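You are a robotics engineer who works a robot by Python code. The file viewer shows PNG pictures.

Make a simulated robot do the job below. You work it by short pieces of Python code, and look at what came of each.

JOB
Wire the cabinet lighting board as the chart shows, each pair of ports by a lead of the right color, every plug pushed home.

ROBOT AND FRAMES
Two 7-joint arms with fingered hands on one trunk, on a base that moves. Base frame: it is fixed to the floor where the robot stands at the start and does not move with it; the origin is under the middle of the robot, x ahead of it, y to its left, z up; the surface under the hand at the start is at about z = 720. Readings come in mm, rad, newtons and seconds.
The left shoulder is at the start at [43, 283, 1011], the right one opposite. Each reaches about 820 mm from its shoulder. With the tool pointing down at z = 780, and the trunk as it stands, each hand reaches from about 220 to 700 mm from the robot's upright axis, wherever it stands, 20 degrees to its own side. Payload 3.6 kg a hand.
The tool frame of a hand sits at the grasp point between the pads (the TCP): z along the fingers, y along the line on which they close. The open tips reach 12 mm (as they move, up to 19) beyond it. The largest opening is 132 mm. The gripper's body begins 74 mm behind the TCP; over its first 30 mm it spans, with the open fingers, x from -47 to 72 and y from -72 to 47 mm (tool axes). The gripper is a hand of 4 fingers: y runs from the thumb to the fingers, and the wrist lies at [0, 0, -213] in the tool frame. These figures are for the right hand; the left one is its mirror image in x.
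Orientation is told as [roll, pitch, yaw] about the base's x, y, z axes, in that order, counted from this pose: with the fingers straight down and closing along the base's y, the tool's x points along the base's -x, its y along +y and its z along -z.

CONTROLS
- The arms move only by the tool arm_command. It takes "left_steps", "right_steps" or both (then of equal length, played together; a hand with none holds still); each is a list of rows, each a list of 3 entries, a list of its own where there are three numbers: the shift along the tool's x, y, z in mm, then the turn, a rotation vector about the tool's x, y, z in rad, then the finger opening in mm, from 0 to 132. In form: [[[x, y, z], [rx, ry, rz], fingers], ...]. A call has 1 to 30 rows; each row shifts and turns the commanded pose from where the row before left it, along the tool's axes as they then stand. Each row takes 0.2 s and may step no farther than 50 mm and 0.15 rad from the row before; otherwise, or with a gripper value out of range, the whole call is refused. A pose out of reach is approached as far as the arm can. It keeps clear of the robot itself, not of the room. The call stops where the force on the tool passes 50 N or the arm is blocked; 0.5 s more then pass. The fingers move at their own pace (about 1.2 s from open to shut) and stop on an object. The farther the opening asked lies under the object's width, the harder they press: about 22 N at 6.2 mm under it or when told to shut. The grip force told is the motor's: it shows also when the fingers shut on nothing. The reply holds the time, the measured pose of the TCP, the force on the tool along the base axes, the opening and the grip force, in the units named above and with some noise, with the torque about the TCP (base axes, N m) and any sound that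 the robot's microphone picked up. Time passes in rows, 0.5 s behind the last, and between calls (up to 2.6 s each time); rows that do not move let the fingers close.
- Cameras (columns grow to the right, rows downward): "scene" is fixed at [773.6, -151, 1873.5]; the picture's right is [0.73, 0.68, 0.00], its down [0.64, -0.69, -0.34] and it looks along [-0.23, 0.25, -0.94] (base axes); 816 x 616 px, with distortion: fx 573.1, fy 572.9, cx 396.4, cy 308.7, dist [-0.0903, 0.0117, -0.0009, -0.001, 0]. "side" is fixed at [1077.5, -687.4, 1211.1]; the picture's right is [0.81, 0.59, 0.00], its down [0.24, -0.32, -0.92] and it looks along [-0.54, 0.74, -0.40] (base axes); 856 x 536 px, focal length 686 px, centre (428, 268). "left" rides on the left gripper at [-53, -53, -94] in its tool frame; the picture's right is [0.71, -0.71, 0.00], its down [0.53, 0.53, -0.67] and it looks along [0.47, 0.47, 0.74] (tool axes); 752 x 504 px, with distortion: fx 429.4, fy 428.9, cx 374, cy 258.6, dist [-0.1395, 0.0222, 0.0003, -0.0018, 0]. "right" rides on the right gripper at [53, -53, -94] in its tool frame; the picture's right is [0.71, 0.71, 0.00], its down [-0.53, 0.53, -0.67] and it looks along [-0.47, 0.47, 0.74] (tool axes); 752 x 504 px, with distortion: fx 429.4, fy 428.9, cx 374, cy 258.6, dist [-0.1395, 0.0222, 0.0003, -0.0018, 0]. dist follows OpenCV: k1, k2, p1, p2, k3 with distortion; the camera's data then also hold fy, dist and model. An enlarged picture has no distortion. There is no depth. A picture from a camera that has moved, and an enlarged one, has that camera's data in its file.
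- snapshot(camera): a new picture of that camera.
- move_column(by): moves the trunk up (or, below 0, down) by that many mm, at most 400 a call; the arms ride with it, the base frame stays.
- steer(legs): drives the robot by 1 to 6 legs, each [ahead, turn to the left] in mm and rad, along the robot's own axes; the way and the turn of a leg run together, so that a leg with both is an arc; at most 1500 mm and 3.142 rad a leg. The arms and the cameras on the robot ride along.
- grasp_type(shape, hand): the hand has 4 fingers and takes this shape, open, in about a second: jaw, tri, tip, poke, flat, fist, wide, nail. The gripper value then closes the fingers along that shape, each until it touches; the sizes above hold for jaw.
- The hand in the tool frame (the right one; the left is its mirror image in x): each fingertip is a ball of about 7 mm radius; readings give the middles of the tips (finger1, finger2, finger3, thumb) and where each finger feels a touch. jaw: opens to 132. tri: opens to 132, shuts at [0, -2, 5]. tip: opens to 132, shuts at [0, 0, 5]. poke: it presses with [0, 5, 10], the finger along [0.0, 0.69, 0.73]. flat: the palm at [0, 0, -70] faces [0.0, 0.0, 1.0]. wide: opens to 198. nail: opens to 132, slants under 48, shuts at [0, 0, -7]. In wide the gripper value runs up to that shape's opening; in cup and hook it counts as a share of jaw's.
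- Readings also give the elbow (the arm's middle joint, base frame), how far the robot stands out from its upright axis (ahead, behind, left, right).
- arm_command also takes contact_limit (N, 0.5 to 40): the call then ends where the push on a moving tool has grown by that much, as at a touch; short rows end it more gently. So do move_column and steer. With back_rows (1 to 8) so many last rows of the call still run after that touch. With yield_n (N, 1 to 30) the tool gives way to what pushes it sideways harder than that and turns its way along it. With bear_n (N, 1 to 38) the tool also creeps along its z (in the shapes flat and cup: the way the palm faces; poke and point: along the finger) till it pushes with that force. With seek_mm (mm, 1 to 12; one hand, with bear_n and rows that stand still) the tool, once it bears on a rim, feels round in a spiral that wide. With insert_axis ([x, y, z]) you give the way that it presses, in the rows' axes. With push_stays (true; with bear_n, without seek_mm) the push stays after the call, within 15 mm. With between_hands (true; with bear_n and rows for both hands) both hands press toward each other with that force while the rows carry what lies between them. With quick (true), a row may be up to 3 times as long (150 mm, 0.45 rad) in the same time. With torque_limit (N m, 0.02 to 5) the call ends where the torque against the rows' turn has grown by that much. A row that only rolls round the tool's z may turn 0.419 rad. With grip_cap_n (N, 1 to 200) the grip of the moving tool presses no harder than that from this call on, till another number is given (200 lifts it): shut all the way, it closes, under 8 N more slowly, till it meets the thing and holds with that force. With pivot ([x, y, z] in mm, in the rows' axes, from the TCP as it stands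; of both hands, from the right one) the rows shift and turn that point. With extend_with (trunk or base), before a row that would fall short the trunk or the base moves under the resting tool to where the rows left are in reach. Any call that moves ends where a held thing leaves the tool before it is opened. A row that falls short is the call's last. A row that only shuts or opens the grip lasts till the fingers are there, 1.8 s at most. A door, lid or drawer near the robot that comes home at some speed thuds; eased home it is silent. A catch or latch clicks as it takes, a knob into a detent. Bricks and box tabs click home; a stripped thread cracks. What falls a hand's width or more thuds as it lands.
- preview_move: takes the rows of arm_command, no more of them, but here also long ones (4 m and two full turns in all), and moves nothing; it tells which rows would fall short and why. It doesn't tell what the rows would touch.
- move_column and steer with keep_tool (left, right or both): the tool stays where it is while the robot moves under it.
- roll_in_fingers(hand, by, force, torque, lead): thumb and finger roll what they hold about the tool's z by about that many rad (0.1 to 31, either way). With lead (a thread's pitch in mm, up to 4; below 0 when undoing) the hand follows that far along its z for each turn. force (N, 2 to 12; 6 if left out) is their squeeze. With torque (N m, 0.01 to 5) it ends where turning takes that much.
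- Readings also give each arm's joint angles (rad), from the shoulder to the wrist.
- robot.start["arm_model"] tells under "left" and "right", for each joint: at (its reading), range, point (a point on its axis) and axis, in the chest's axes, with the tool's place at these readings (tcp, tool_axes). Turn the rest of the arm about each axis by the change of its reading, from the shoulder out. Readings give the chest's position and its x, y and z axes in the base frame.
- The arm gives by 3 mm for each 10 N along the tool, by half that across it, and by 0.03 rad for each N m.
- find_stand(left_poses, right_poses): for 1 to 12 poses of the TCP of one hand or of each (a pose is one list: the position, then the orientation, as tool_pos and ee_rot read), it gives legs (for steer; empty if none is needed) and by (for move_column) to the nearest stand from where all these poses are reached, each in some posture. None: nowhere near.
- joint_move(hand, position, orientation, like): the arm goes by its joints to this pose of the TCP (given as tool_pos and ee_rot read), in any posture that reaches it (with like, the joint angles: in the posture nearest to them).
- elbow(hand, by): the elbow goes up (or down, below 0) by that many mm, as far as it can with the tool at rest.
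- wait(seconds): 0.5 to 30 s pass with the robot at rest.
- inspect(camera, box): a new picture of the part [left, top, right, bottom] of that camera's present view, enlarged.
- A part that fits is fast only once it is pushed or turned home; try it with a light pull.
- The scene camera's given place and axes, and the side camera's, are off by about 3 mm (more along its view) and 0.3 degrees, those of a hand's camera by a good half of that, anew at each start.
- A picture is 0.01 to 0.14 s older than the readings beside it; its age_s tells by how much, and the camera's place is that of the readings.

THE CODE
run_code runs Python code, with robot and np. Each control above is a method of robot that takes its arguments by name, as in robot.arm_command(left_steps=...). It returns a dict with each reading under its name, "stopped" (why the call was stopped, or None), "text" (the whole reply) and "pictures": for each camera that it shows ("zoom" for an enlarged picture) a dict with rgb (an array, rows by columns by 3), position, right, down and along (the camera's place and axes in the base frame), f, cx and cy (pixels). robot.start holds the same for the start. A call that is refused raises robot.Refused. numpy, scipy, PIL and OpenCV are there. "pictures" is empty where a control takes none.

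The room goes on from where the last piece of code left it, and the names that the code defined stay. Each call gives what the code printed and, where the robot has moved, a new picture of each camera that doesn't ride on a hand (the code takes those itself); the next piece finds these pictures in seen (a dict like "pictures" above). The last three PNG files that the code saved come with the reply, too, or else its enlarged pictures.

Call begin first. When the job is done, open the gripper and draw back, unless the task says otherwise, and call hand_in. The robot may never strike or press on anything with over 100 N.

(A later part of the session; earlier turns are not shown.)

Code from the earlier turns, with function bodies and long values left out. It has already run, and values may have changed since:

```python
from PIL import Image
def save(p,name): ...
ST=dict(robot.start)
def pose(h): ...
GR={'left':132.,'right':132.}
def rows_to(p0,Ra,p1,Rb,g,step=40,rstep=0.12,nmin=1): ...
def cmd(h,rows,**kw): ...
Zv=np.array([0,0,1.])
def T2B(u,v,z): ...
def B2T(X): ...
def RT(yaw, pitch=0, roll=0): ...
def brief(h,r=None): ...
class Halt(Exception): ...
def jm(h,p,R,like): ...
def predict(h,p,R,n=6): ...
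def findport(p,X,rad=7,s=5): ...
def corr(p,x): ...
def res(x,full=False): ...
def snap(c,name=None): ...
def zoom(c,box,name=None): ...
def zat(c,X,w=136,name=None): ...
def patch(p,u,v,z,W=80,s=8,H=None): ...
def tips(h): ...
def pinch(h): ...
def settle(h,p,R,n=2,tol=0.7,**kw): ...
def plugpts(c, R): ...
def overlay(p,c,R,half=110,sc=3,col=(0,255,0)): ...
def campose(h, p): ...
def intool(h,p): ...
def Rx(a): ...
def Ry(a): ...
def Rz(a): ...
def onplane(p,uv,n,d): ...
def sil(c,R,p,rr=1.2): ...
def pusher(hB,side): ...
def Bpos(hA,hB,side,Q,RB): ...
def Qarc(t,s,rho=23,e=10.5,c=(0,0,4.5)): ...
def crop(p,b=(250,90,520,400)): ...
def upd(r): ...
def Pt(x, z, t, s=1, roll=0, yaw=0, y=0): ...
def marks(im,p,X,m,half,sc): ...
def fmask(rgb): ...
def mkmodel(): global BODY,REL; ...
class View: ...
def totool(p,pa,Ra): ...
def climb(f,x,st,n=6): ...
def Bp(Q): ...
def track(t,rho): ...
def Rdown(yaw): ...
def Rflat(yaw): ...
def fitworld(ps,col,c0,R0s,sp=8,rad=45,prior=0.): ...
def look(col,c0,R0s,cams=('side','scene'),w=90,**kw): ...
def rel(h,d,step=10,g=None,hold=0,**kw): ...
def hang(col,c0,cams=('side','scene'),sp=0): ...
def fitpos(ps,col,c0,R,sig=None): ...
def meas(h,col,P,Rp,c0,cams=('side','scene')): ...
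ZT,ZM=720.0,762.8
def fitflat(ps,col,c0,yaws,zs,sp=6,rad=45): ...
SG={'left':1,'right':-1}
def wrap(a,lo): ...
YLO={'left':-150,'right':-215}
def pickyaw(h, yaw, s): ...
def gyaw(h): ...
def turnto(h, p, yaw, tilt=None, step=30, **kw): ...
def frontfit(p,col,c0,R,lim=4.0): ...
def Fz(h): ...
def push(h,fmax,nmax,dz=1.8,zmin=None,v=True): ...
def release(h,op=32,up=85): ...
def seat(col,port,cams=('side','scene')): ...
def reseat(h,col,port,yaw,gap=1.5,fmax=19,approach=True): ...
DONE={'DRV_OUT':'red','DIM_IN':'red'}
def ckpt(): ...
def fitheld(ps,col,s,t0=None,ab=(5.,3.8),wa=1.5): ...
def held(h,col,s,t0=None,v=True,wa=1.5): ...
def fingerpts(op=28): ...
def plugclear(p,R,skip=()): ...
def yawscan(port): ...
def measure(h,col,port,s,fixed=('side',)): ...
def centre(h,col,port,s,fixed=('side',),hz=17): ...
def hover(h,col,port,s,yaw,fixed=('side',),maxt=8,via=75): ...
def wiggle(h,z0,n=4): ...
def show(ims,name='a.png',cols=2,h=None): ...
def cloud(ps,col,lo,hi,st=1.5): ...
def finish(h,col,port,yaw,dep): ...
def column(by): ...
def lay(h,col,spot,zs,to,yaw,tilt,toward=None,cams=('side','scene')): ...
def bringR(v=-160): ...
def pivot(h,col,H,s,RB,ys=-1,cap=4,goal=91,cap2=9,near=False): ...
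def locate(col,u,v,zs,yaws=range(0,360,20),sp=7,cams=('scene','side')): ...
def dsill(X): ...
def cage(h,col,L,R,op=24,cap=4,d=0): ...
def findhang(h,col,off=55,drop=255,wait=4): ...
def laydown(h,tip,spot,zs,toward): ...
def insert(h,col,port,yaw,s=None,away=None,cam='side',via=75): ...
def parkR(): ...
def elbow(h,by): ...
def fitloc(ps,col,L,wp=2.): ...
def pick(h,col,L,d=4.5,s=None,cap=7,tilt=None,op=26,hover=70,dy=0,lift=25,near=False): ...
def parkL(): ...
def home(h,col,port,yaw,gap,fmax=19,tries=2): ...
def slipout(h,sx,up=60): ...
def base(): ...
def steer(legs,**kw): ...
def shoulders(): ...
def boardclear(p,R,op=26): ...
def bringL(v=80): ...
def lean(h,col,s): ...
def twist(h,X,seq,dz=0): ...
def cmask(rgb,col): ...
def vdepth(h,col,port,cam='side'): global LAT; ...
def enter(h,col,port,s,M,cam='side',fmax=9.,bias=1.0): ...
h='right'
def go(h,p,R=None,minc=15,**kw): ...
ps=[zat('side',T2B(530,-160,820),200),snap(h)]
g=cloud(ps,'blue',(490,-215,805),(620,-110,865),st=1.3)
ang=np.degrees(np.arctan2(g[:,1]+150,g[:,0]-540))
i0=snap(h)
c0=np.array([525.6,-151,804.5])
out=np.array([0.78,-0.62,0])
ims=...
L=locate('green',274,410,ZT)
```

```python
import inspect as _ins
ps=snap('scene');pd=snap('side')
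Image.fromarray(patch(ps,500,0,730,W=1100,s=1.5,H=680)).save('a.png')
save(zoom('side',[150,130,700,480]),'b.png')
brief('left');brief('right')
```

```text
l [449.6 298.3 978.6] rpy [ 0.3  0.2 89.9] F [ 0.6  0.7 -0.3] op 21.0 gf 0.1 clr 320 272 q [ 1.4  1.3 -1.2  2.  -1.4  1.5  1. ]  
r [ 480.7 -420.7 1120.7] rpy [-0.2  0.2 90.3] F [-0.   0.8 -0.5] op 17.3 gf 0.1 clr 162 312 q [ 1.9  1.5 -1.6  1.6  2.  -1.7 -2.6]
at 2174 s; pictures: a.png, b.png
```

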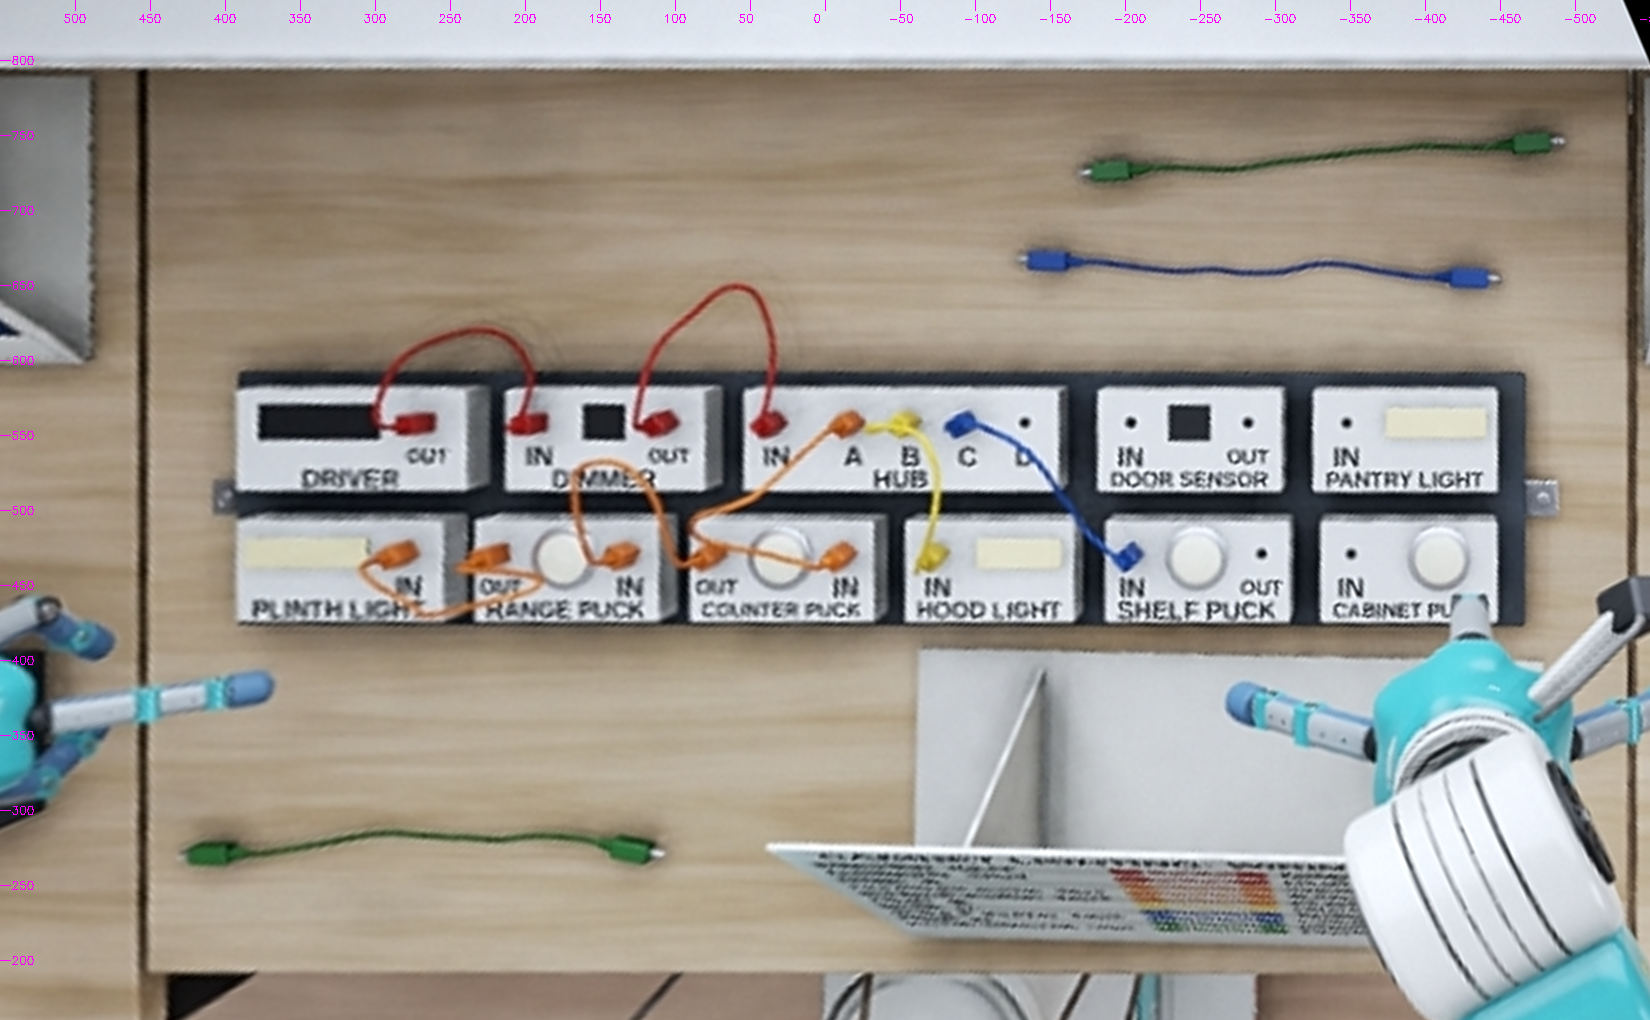

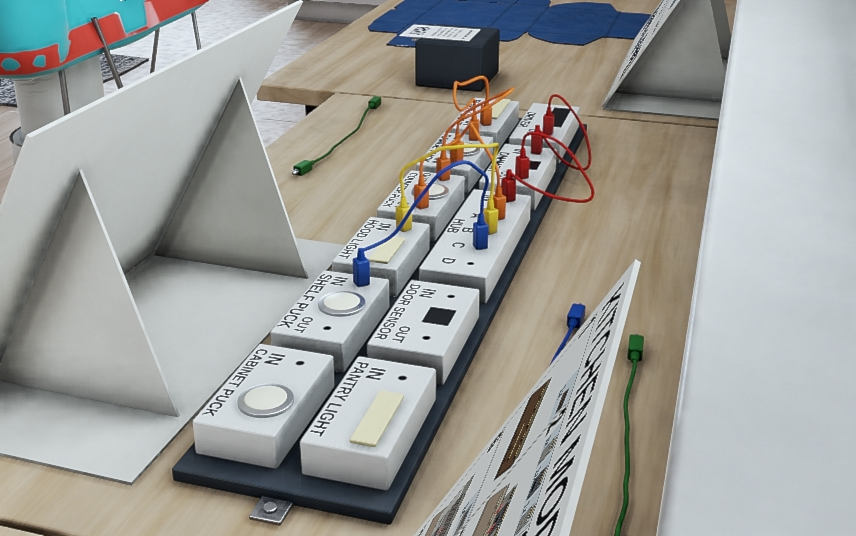

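```python
h='left';col='green'
L=locate(col,271,411,ZT,yaws=[80,90,100],sp=3)
print(pickyaw(h,L['yaw'],SG[h]),gyaw(h),YLO)
y=pickyaw(h,L['yaw'],SG[h])
GR[h]=22
turnto(h,T2B(300,400,900),y);brief(h)
H=pick(h,col,L,d=5.5,op=22);brief(h)
show(H['ims']+[snap(h)])
```

```text
flat [271.1 410.5 726.2] yaw 90.8 725
  clear [(-20, 99), (-10, 99), (0, 99), (10, 99), (20, 99)]
-89.2130127369089 89.9068262085265 {'left': -150, 'right': -215}
l [300.4 401.1 898.5] rpy [ -0.1   0.1 -89.3] F [-0.3 -0.1 -0.1] op 22.9 gf 0.0 clr 392 429 q [ 1.   1.9 -1.2  2.5 -1.6  1.1 -2.3]  
  clearance to plugs 99
  loc [271.1 412.1 726.2] yaw 90.3 337
  loc [272.  412.8 726.2] yaw 90.4 433
  touch at 12.9 held [ 6.   3.1  2.9  0.3 -2.6 -0.3] tip [28.8  0.2  5.1] 323 op 10.0
l [272.4 406.2 758.5] rpy [ -0.1   0.1 -89.7] F [0.3 0.1 0.2] op 10.0 gf 6.7 clr 385 457 q [ 0.7  1.7 -1.4  2.3 -2.1  0.9 -2.1]
at 2191 s; pictures: scene, side, a.png
```

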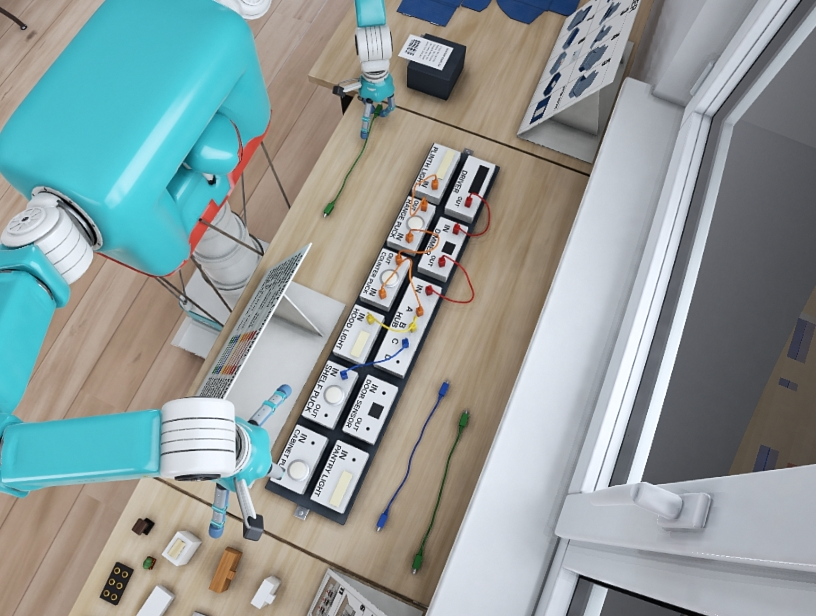

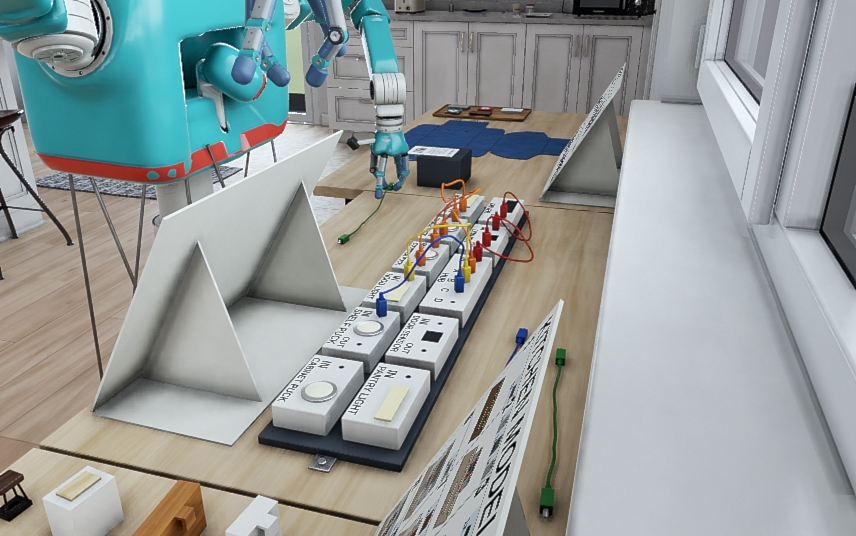

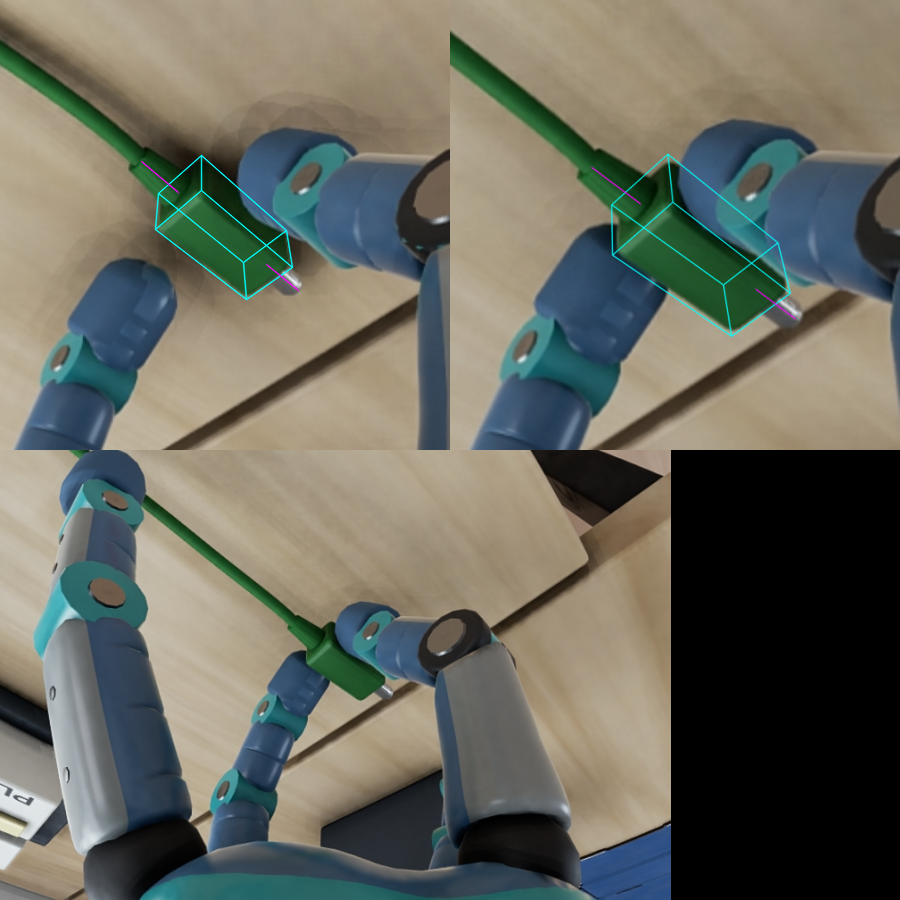

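```python
go(h,T2B(300,300,900),RT(-88),step=15,v=False)
go(h,T2B(335,225,1050),RT(-85)@Ry(-8),step=15,v=False)
go(h,T2B(400,140,1180),RT(-80)@Ry(-15),step=15)
go(h,T2B(500,40,1180),RT(-75)@Ry(-20),step=12)
H=held(h,col,1)
```

```text
l [294.5 327.4 862.6] rpy [  0.    0.3 -88.7] F [ 0.  -0.2 -0.4] op 10.5 gf 6.4 clr 317 435 q [ 0.2  1.  -0.2  2.5 -2.   2.  -2.1]  SHORT
Traceback (most recent call last):
  File "code187", line 1, in <module>
    go(h,T2B(300,300,900),RT(-88),step=15,v=False)
    ~~^^^^^^^^^^^^^^^^^^^^^^^^^^^^^^^^^^^^^^^^^^^^
  File "code175", line 7, in go
    return goto(h,p,R,**kw)
  File "code18", line 13, in goto
    if bad: raise Halt(r['text'][-500:])
            ^^^^^^^^^^^^^^^^^^^^^^^^^^^^
Halt: .0, 0.2, -8.3], [-0.7, 13.8, 5.0], [-96.1, 0.0, -9.2], [0.1, -14.3, 5.0]]
right_joint angles: [1.913, 1.477, -1.567, 1.599, 1.967, -1.714, -2.642]
right_elbow: [385.6, -427.4, 1282.7]
left joints allow a turn about the tool's z of: [0.873, -5.061]
trunk travel left (down, up): [-410.0, 265.0]
robot x, y, heading: [33.0, 6.2, 0.337]
stands out: [530.0, 254.0, 617.0, 598.0]
chest position: [39.6, 6.9, 1132.8]
chest axes: [[0.9432, 0.3304, -0.0345], [-0.3306, 0.9438, 0.0], [0.0326, 0.0114, 0.9994]]
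at 2194 s; pictures: scene, side
```

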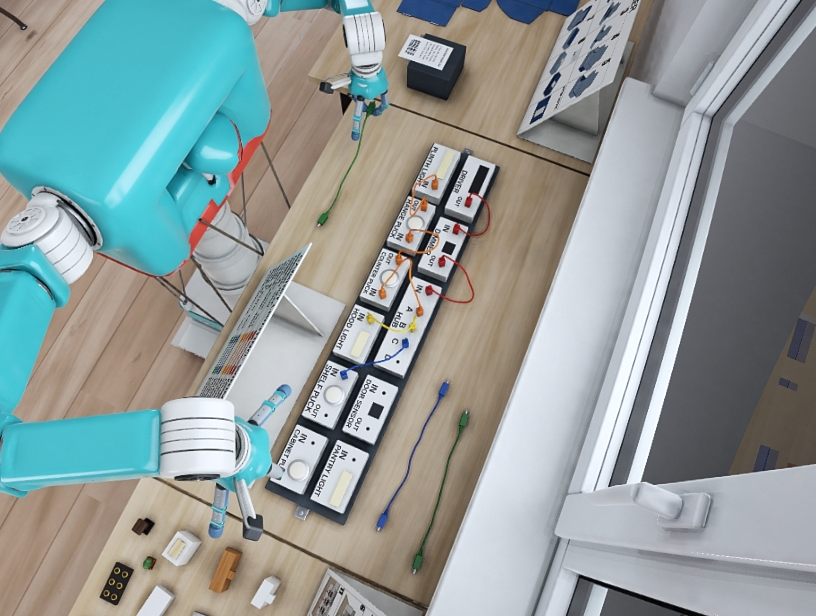

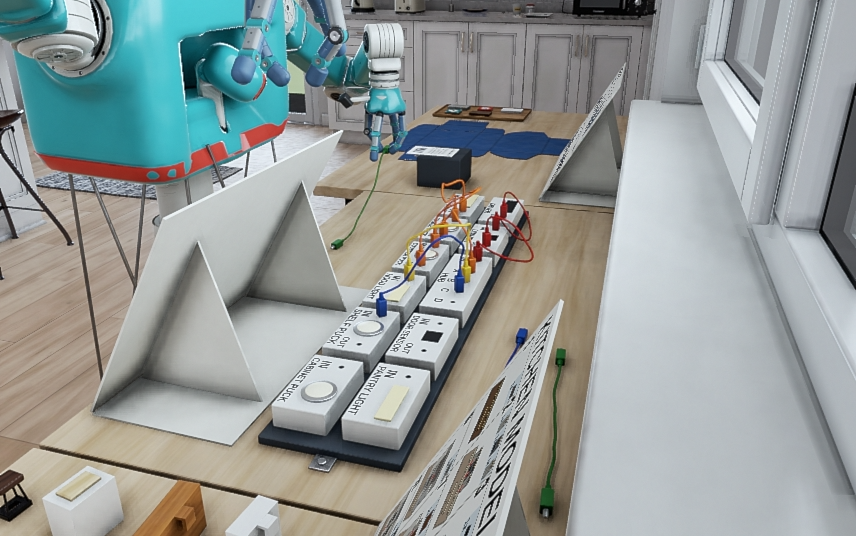

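```python
def prev(h,wps,step=40):
    p0,Ra=pose(h);rows=[]
    for p,R in wps:
        rows+=rows_to(p0,Ra,p,R,GR[h],step,0.14);p0,Ra=p,R
    r=robot.preview_move(**{h+'_steps':rows[:30]});print(len(rows),r['text'][:500])
prev(h,[(T2B(365,270,900),RT(-88)),(T2B(375,200,1050),RT(-85)@Ry(-8)),(T2B(400,140,1180),RT(-80)@Ry(-15)),(T2B(500,40,1180),RT(-75)@Ry(-20))])
print(B2T(ST['left_elbow']))
```

```text
16 every row is in reach
left fingertips at the last pose, as now bent (base frame): [[500.0, 149.0, 1204.0], [468.0, 214.0, 1177.0], [418.0, 266.0, 1152.0], [451.0, 202.0, 1178.0]]
[123.9 532.8 965.4]
at 2194 s; pictures: scene, side
```

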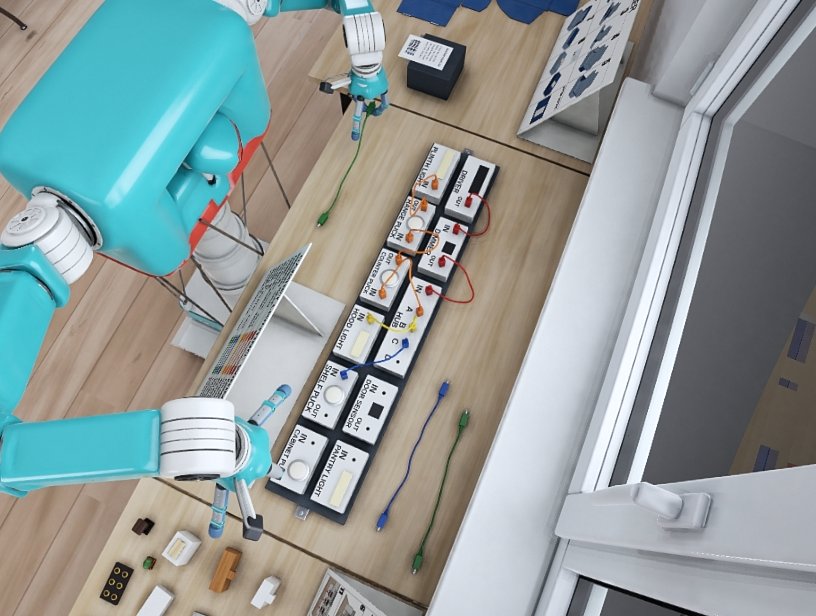

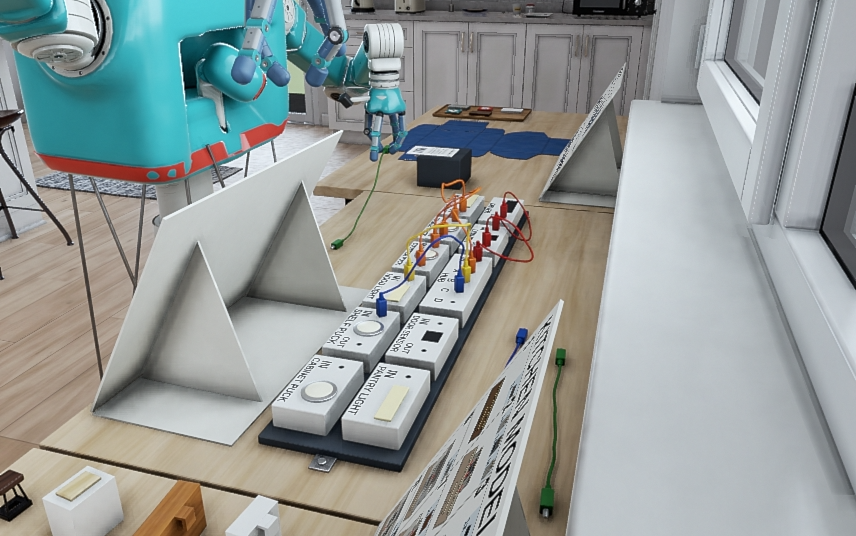

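```python
go(h,T2B(362,280,905),RT(-88),step=12,v=False)
go(h,T2B(372,215,1040),RT(-85)@Ry(-8),step=10,v=False)
go(h,T2B(400,140,1180),RT(-80)@Ry(-15),step=12)
go(h,T2B(500,40,1180),RT(-75)@Ry(-20),step=10)
H=held(h,col,1)
```

```text
l [ 400.1  140.8 1180.5] rpy [ -0.1 -15.2 -79.7] F [-0.5  0.1  0. ] op 9.1 gf 6.6 clr 266 415 q [ 1.6  1.  -0.7  1.9 -1.1  1.8 -1.5]  
l [ 499.7   39.  1180.7] rpy [  0.2 -19.7 -75. ] F [-0.1 -0.7 -1.3] op 9.1 gf 7.2 clr 237 336 q [ 1.7  0.7 -0.9  1.5 -1.3  1.7 -1.6]  
held [ 5.3  3.  -5.2  0.6 -0.1  0.1] tip [28.4  0.6  0.9] 338 op 9.1
at 2206 s; pictures: scene, side
```

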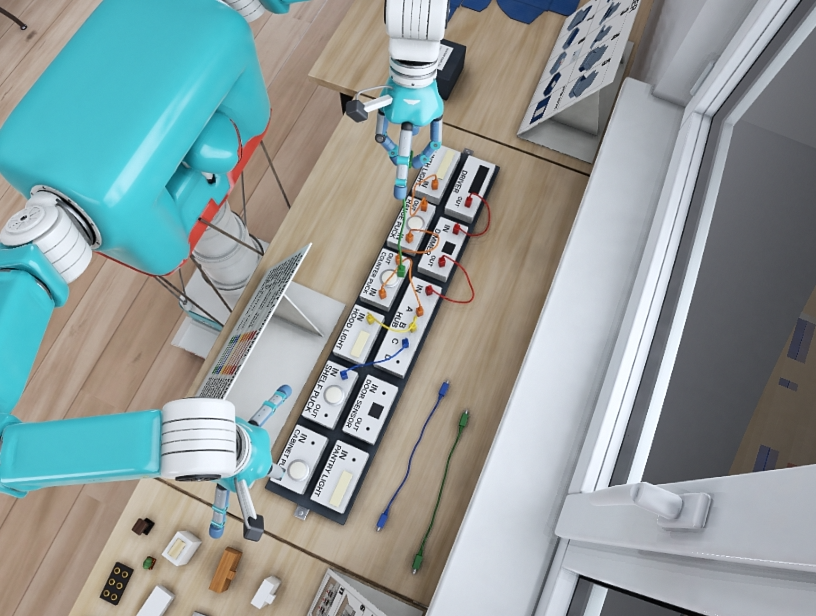

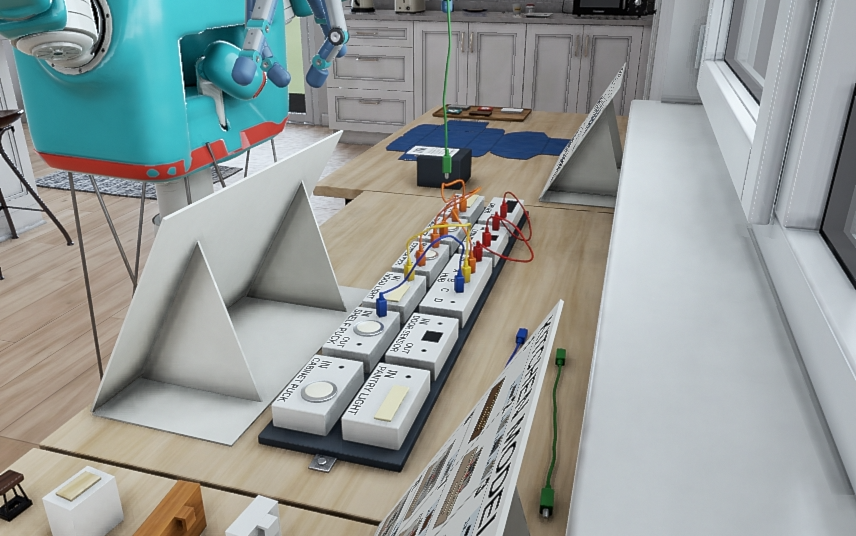

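```python
yawscan('HUB_D');yawscan('DOOR_IN')
steer([[-38,0]],keep_tool='left');steer([[0,-20]],keep_tool='left')
print(shoulders());brief('left');brief('right')
```

```text
HUB_D -90:-16 -80:-4 -70:8 -60:15 -50:11 -40:-3 -30:-7 -20:-4 -10:-10 0:-14 10:-10 20:-4 30:1 40:0 50:7 60:14 70:8 80:-4
DOOR_IN -90:-5 -80:3 -70:19 -60:35 -50:40 -40:38 -30:26 -20:13 -10:0 0:-14 10:-2 20:11 30:24 40:36 50:43 60:35 70:19 80:3
base [-2.  -3.8 -0.6] None None
base [ -0.7  11.3 -20.6] None None
[array([ 139.,  256., 1157.]), array([ -55., -261., 1162.])]
l [ 496.8   39.3 1178.5] rpy [  0.1 -19.8 -75.2] F [ 0.1  0.2 -1.5] op 9.1 gf 6.6 clr 236 337 q [ 1.6  1.1 -0.8  1.7 -1.3  1.7 -1.4]  
r [ 269.1 -548.3 1120.6] rpy [-0.1  0.3 69.9] F [ 0.1  1.2 -0.2] op 17.3 gf 0.0 clr 158 499 q [ 1.9  1.5 -1.6  1.6  1.9 -1.7 -2.7]
at 2215 s; pictures: scene, side
```

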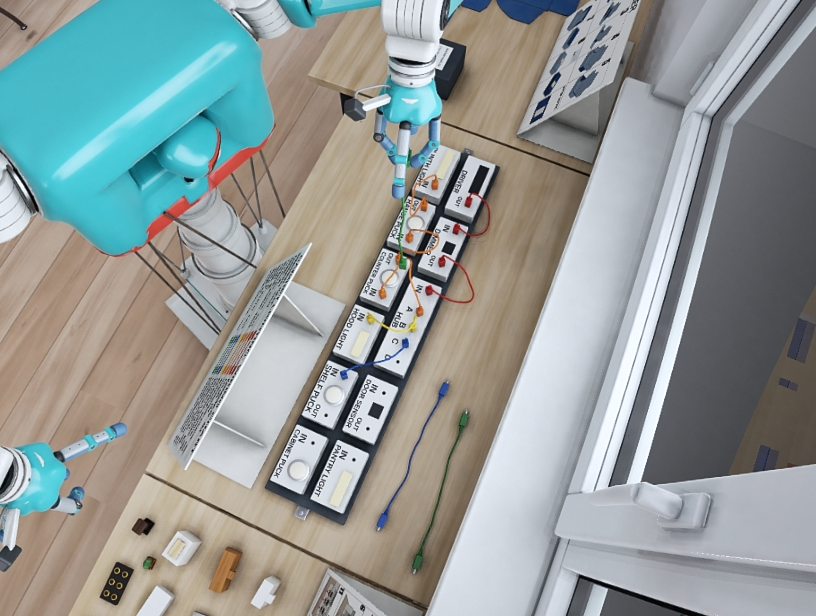

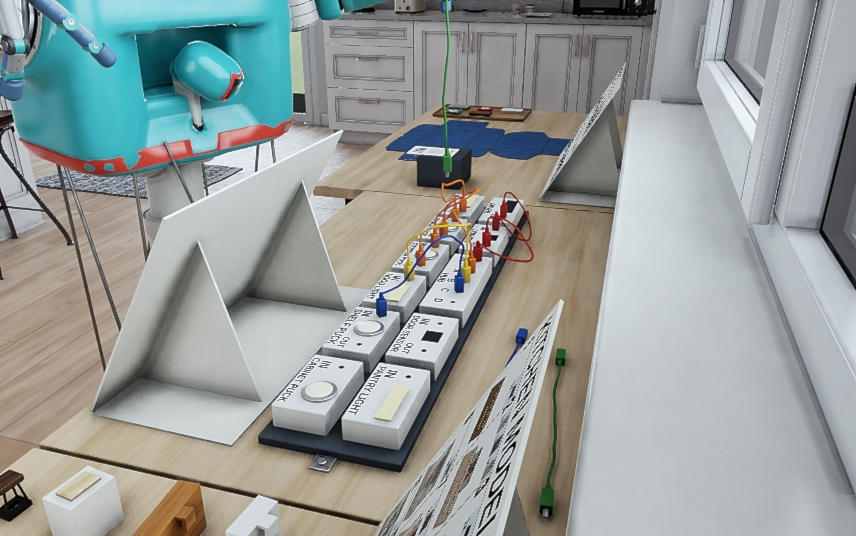

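```python
R=RT(-75)@Ry(-20)
prev(h,[(T2B(525,-200,1175),R),(T2B(526,-230,1075),R),(T2B(526,-230,1000),R)])
go(h,T2B(525,-200,1175),R,step=10)
go(h,T2B(526,-230,1075),R,step=8)
F=findhang(h,col,off=58,drop=245);show(F['ims'])
```

```text
12 every row is in reach
left fingertips at the last pose, as now bent (base frame): [[615.0, -98.0, 1023.0], [583.0, -33.0, 996.0], [533.0, 19.0, 970.0], [566.0, -45.0, 996.0]]
l [ 526.  -199.  1174.5] rpy [  0.1 -20.1 -74.6] F [-0.3  0.2  0. ] op 9.1 gf 7.1 clr 224 314 q [ 1.9  0.4 -1.   0.8 -1.5  1.6 -1.6]  
l [ 524.4 -229.3 1074.6] rpy [  0.  -20.1 -75.3] F [ 0.2 -0.6 -0.5] op 9.1 gf 7.2 clr 150 252 q [ 1.8  0.3 -1.1  0.9 -1.6  1.5 -1.6]  
plug c [ 540.6 -287.1  828.1] tip [ 540.4 -287.1  805.1] axis [  -1.   -0. -100.] 590
  hang offset [  16.   -57.8 -269.6]
at 2230 s; pictures: scene, side, a.png
```

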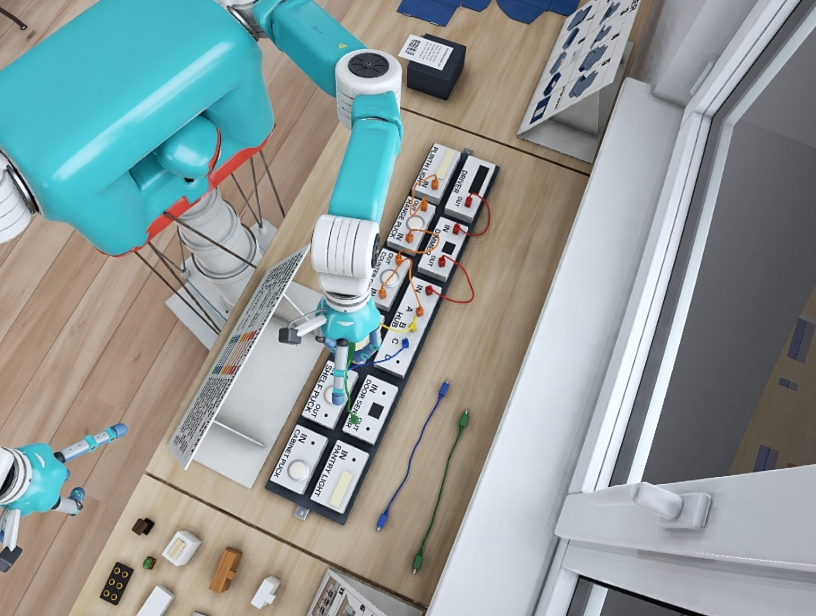

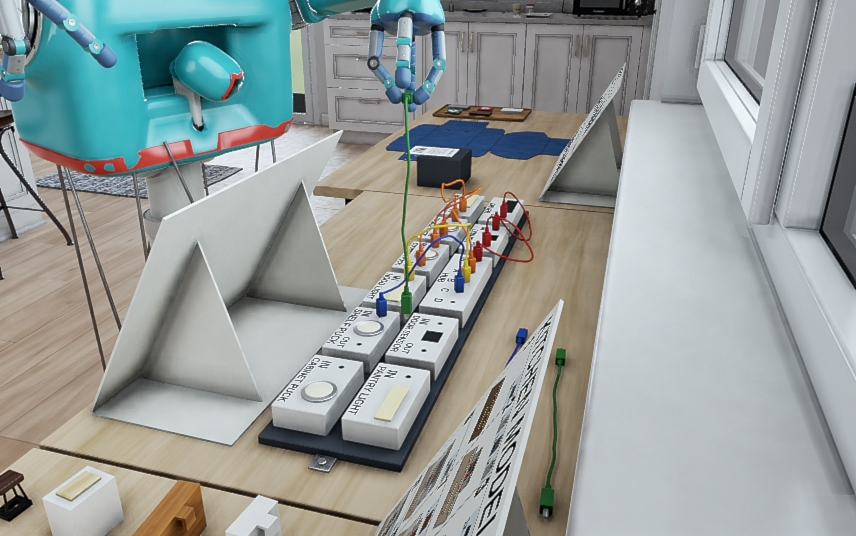

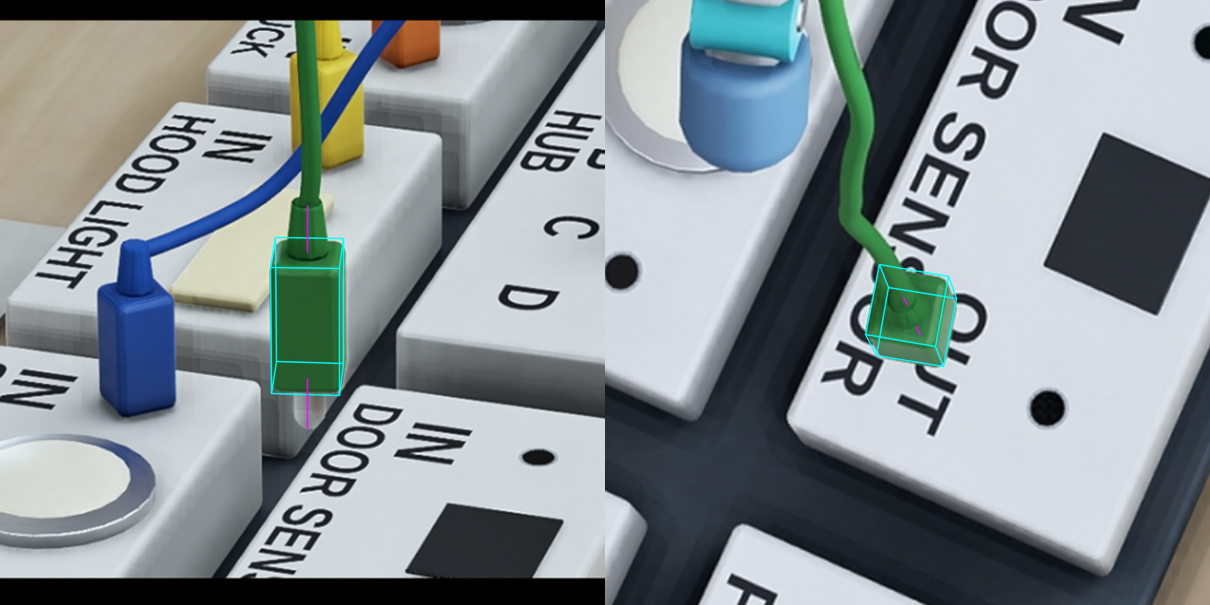

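```python
laydown(h,F['tip'],T2B(541,-291,ZM),ZM,T2B(541,-100,ZM));brief(h)
show([zat('side',T2B(540,-230,830),220),zat('scene',T2B(540,-230,800),160)])
```

```text
l [ 526.6 -139.   971.8] rpy [ -0.1 -20.1 -75. ] F [0.  0.6 0.4] op 9.1 gf 6.7 clr 106 213 q [ 1.5  0.6 -1.1  1.4 -1.7  1.3 -1.4]
at 2241 s; pictures: scene, side, a.png
```

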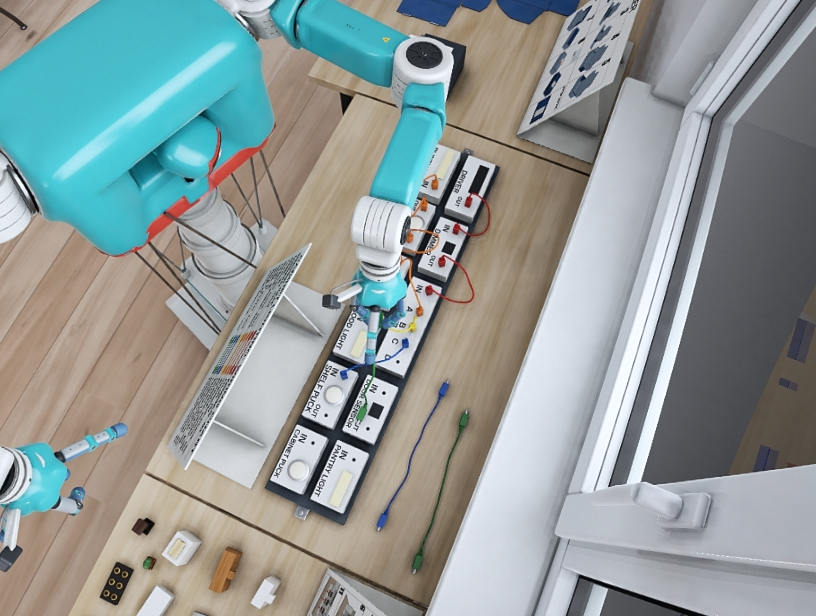

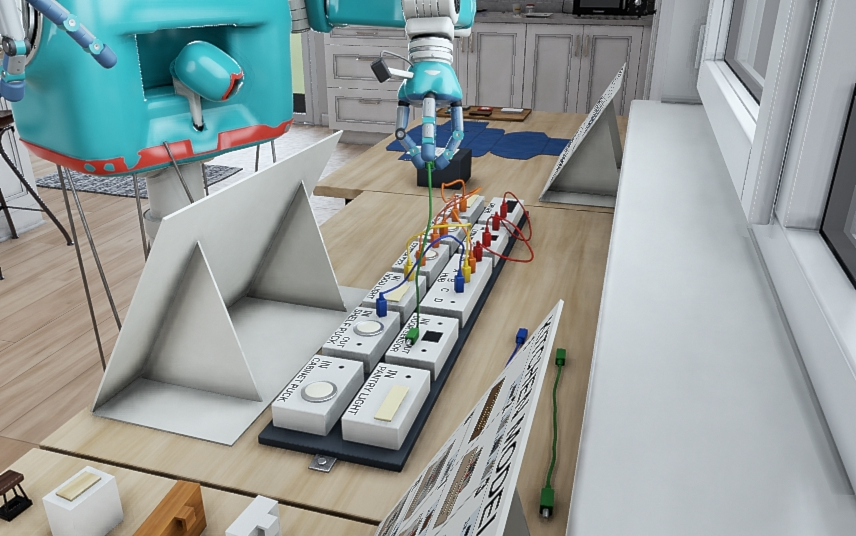

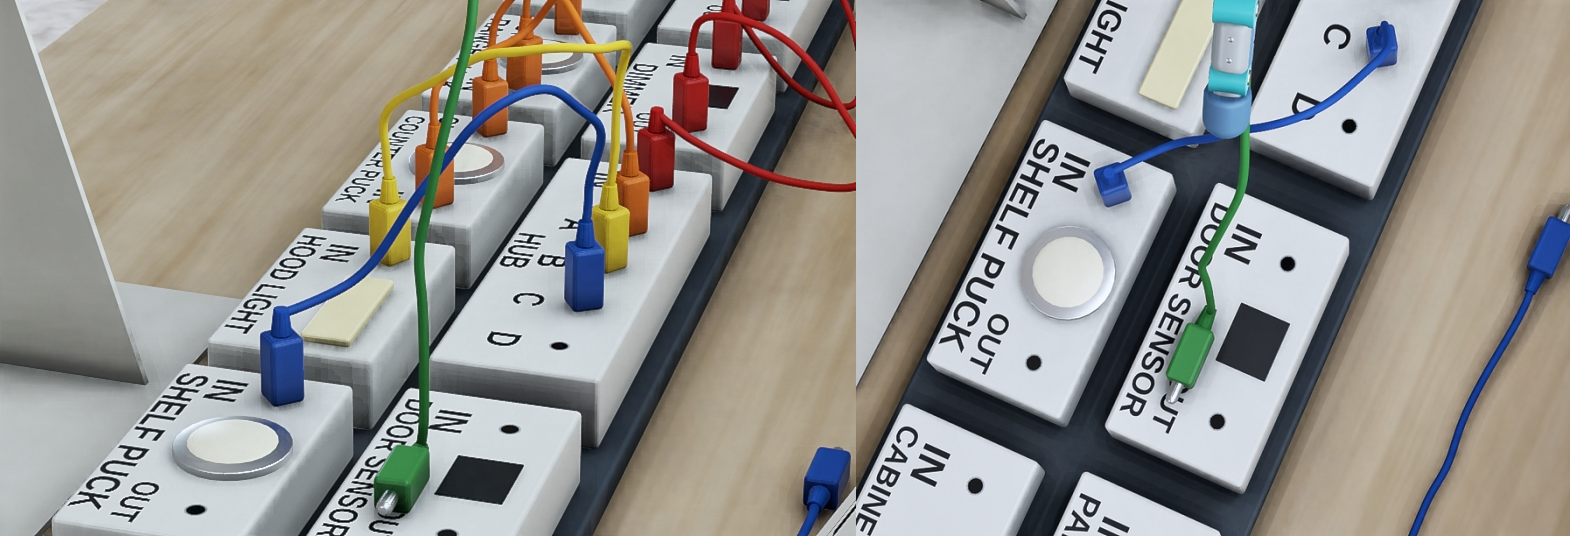

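```python
go(h,T2B(522,-170,935),RT(-60)@Ry(-8),step=8,v=False)
turnto(h,T2B(518,-183,908),0,Rx(40),step=8,rstep=0.08);brief(h)
H=held(h,col,1)
show([zat('side',T2B(540,-210,840),260),zat('scene',T2B(540,-210,820),190)]+H['ims'])
```

```text
l [ 517.5 -182.2  908.8] rpy [-40.1   0.3  -0. ] F [ 0.3  0.5 -0.3] op 9.1 gf 6.4 clr 99 190 q [ 1.2  0.5 -1.   1.4 -1.8  1.  -0.2]  
held [ 5.3  2.9 -3.1  0.6 -0.7  0.7] tip [28.4  0.8  1.9] 343 op 9.1
at 2246 s; pictures: scene, side, a.png
```

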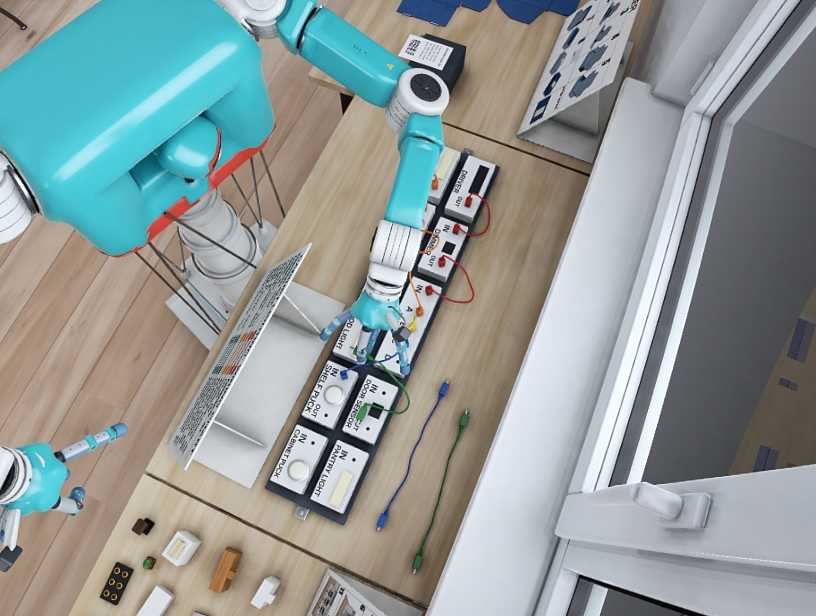

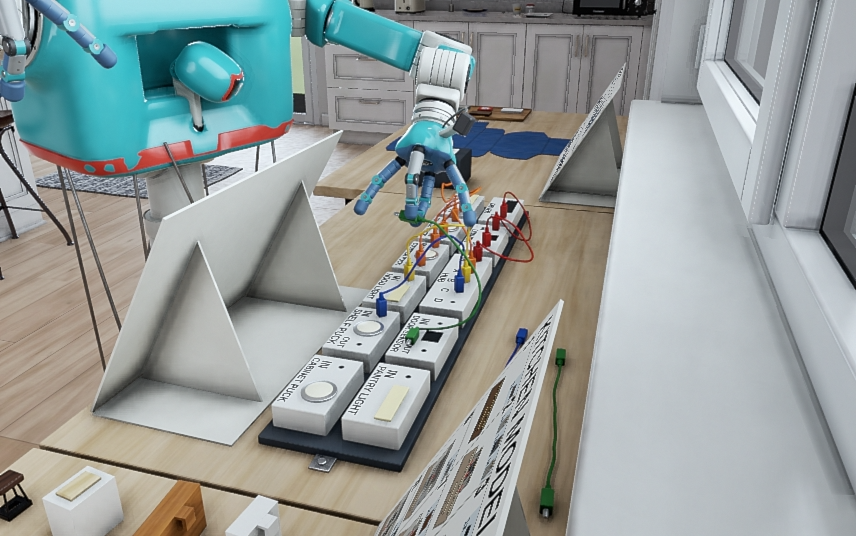

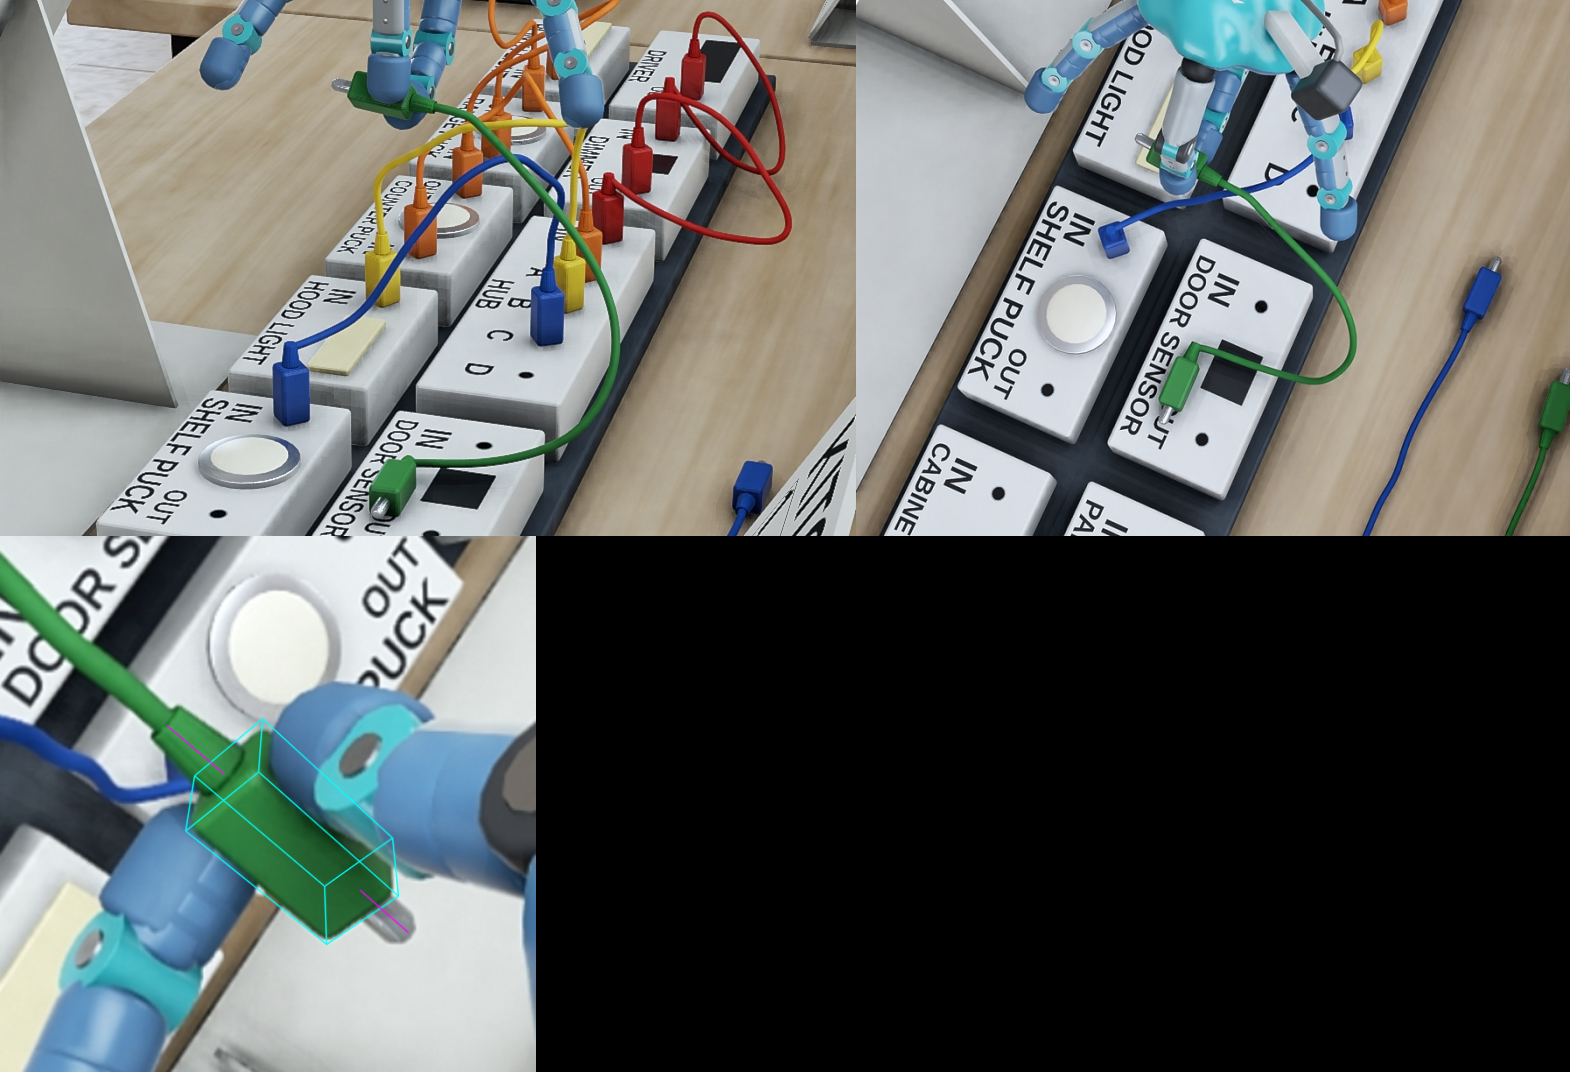

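```python
GR['right']=20
go('right',T2B(480,-420,1110),RT(90),v=False)
go('right',T2B(503,-365,965),RT(90),step=20)
H=pivot(h,col,H,1,RT(90));brief('right');brief(h)
show(H['seq'],cols=5,h=330)
```

```text
r [ 505.8 -366.1  964.1] rpy [ 0.2 -0.2 90. ] F [-0.5  0.3  0.1] op 21.3 gf 0.2 clr 93 218 q [ 1.5  0.5 -1.2  0.9  1.5 -1.6 -2.9]  
  pivot 0:-1(1N) 16:4(1N) 33:21(1N) 50:46(1N) 67:60(1N) 84:83(2N) 89:98(2N)
held [ 4.7  3.5 95.3  0.7 -0.1  0.8] tip [-6.1  0.7 27.8] 303 op 7.1
r [ 491.  -329.7  924.4] rpy [ 0.3 -0.2 90.3] F [0.  0.3 0.4] op 21.4 gf 0.0 clr 78 213 q [ 1.5  0.5 -1.2  1.   1.5 -1.6 -2.7]  
l [ 517.6 -182.8  908.9] rpy [-40.1   0.4  -0.2] F [-0.5  0.4 -0.2] op 7.1 gf 8.9 clr 100 188 q [ 1.2  0.5 -1.   1.4 -1.8  1.  -0.2]
at 2267 s; pictures: scene, side, a.png
```

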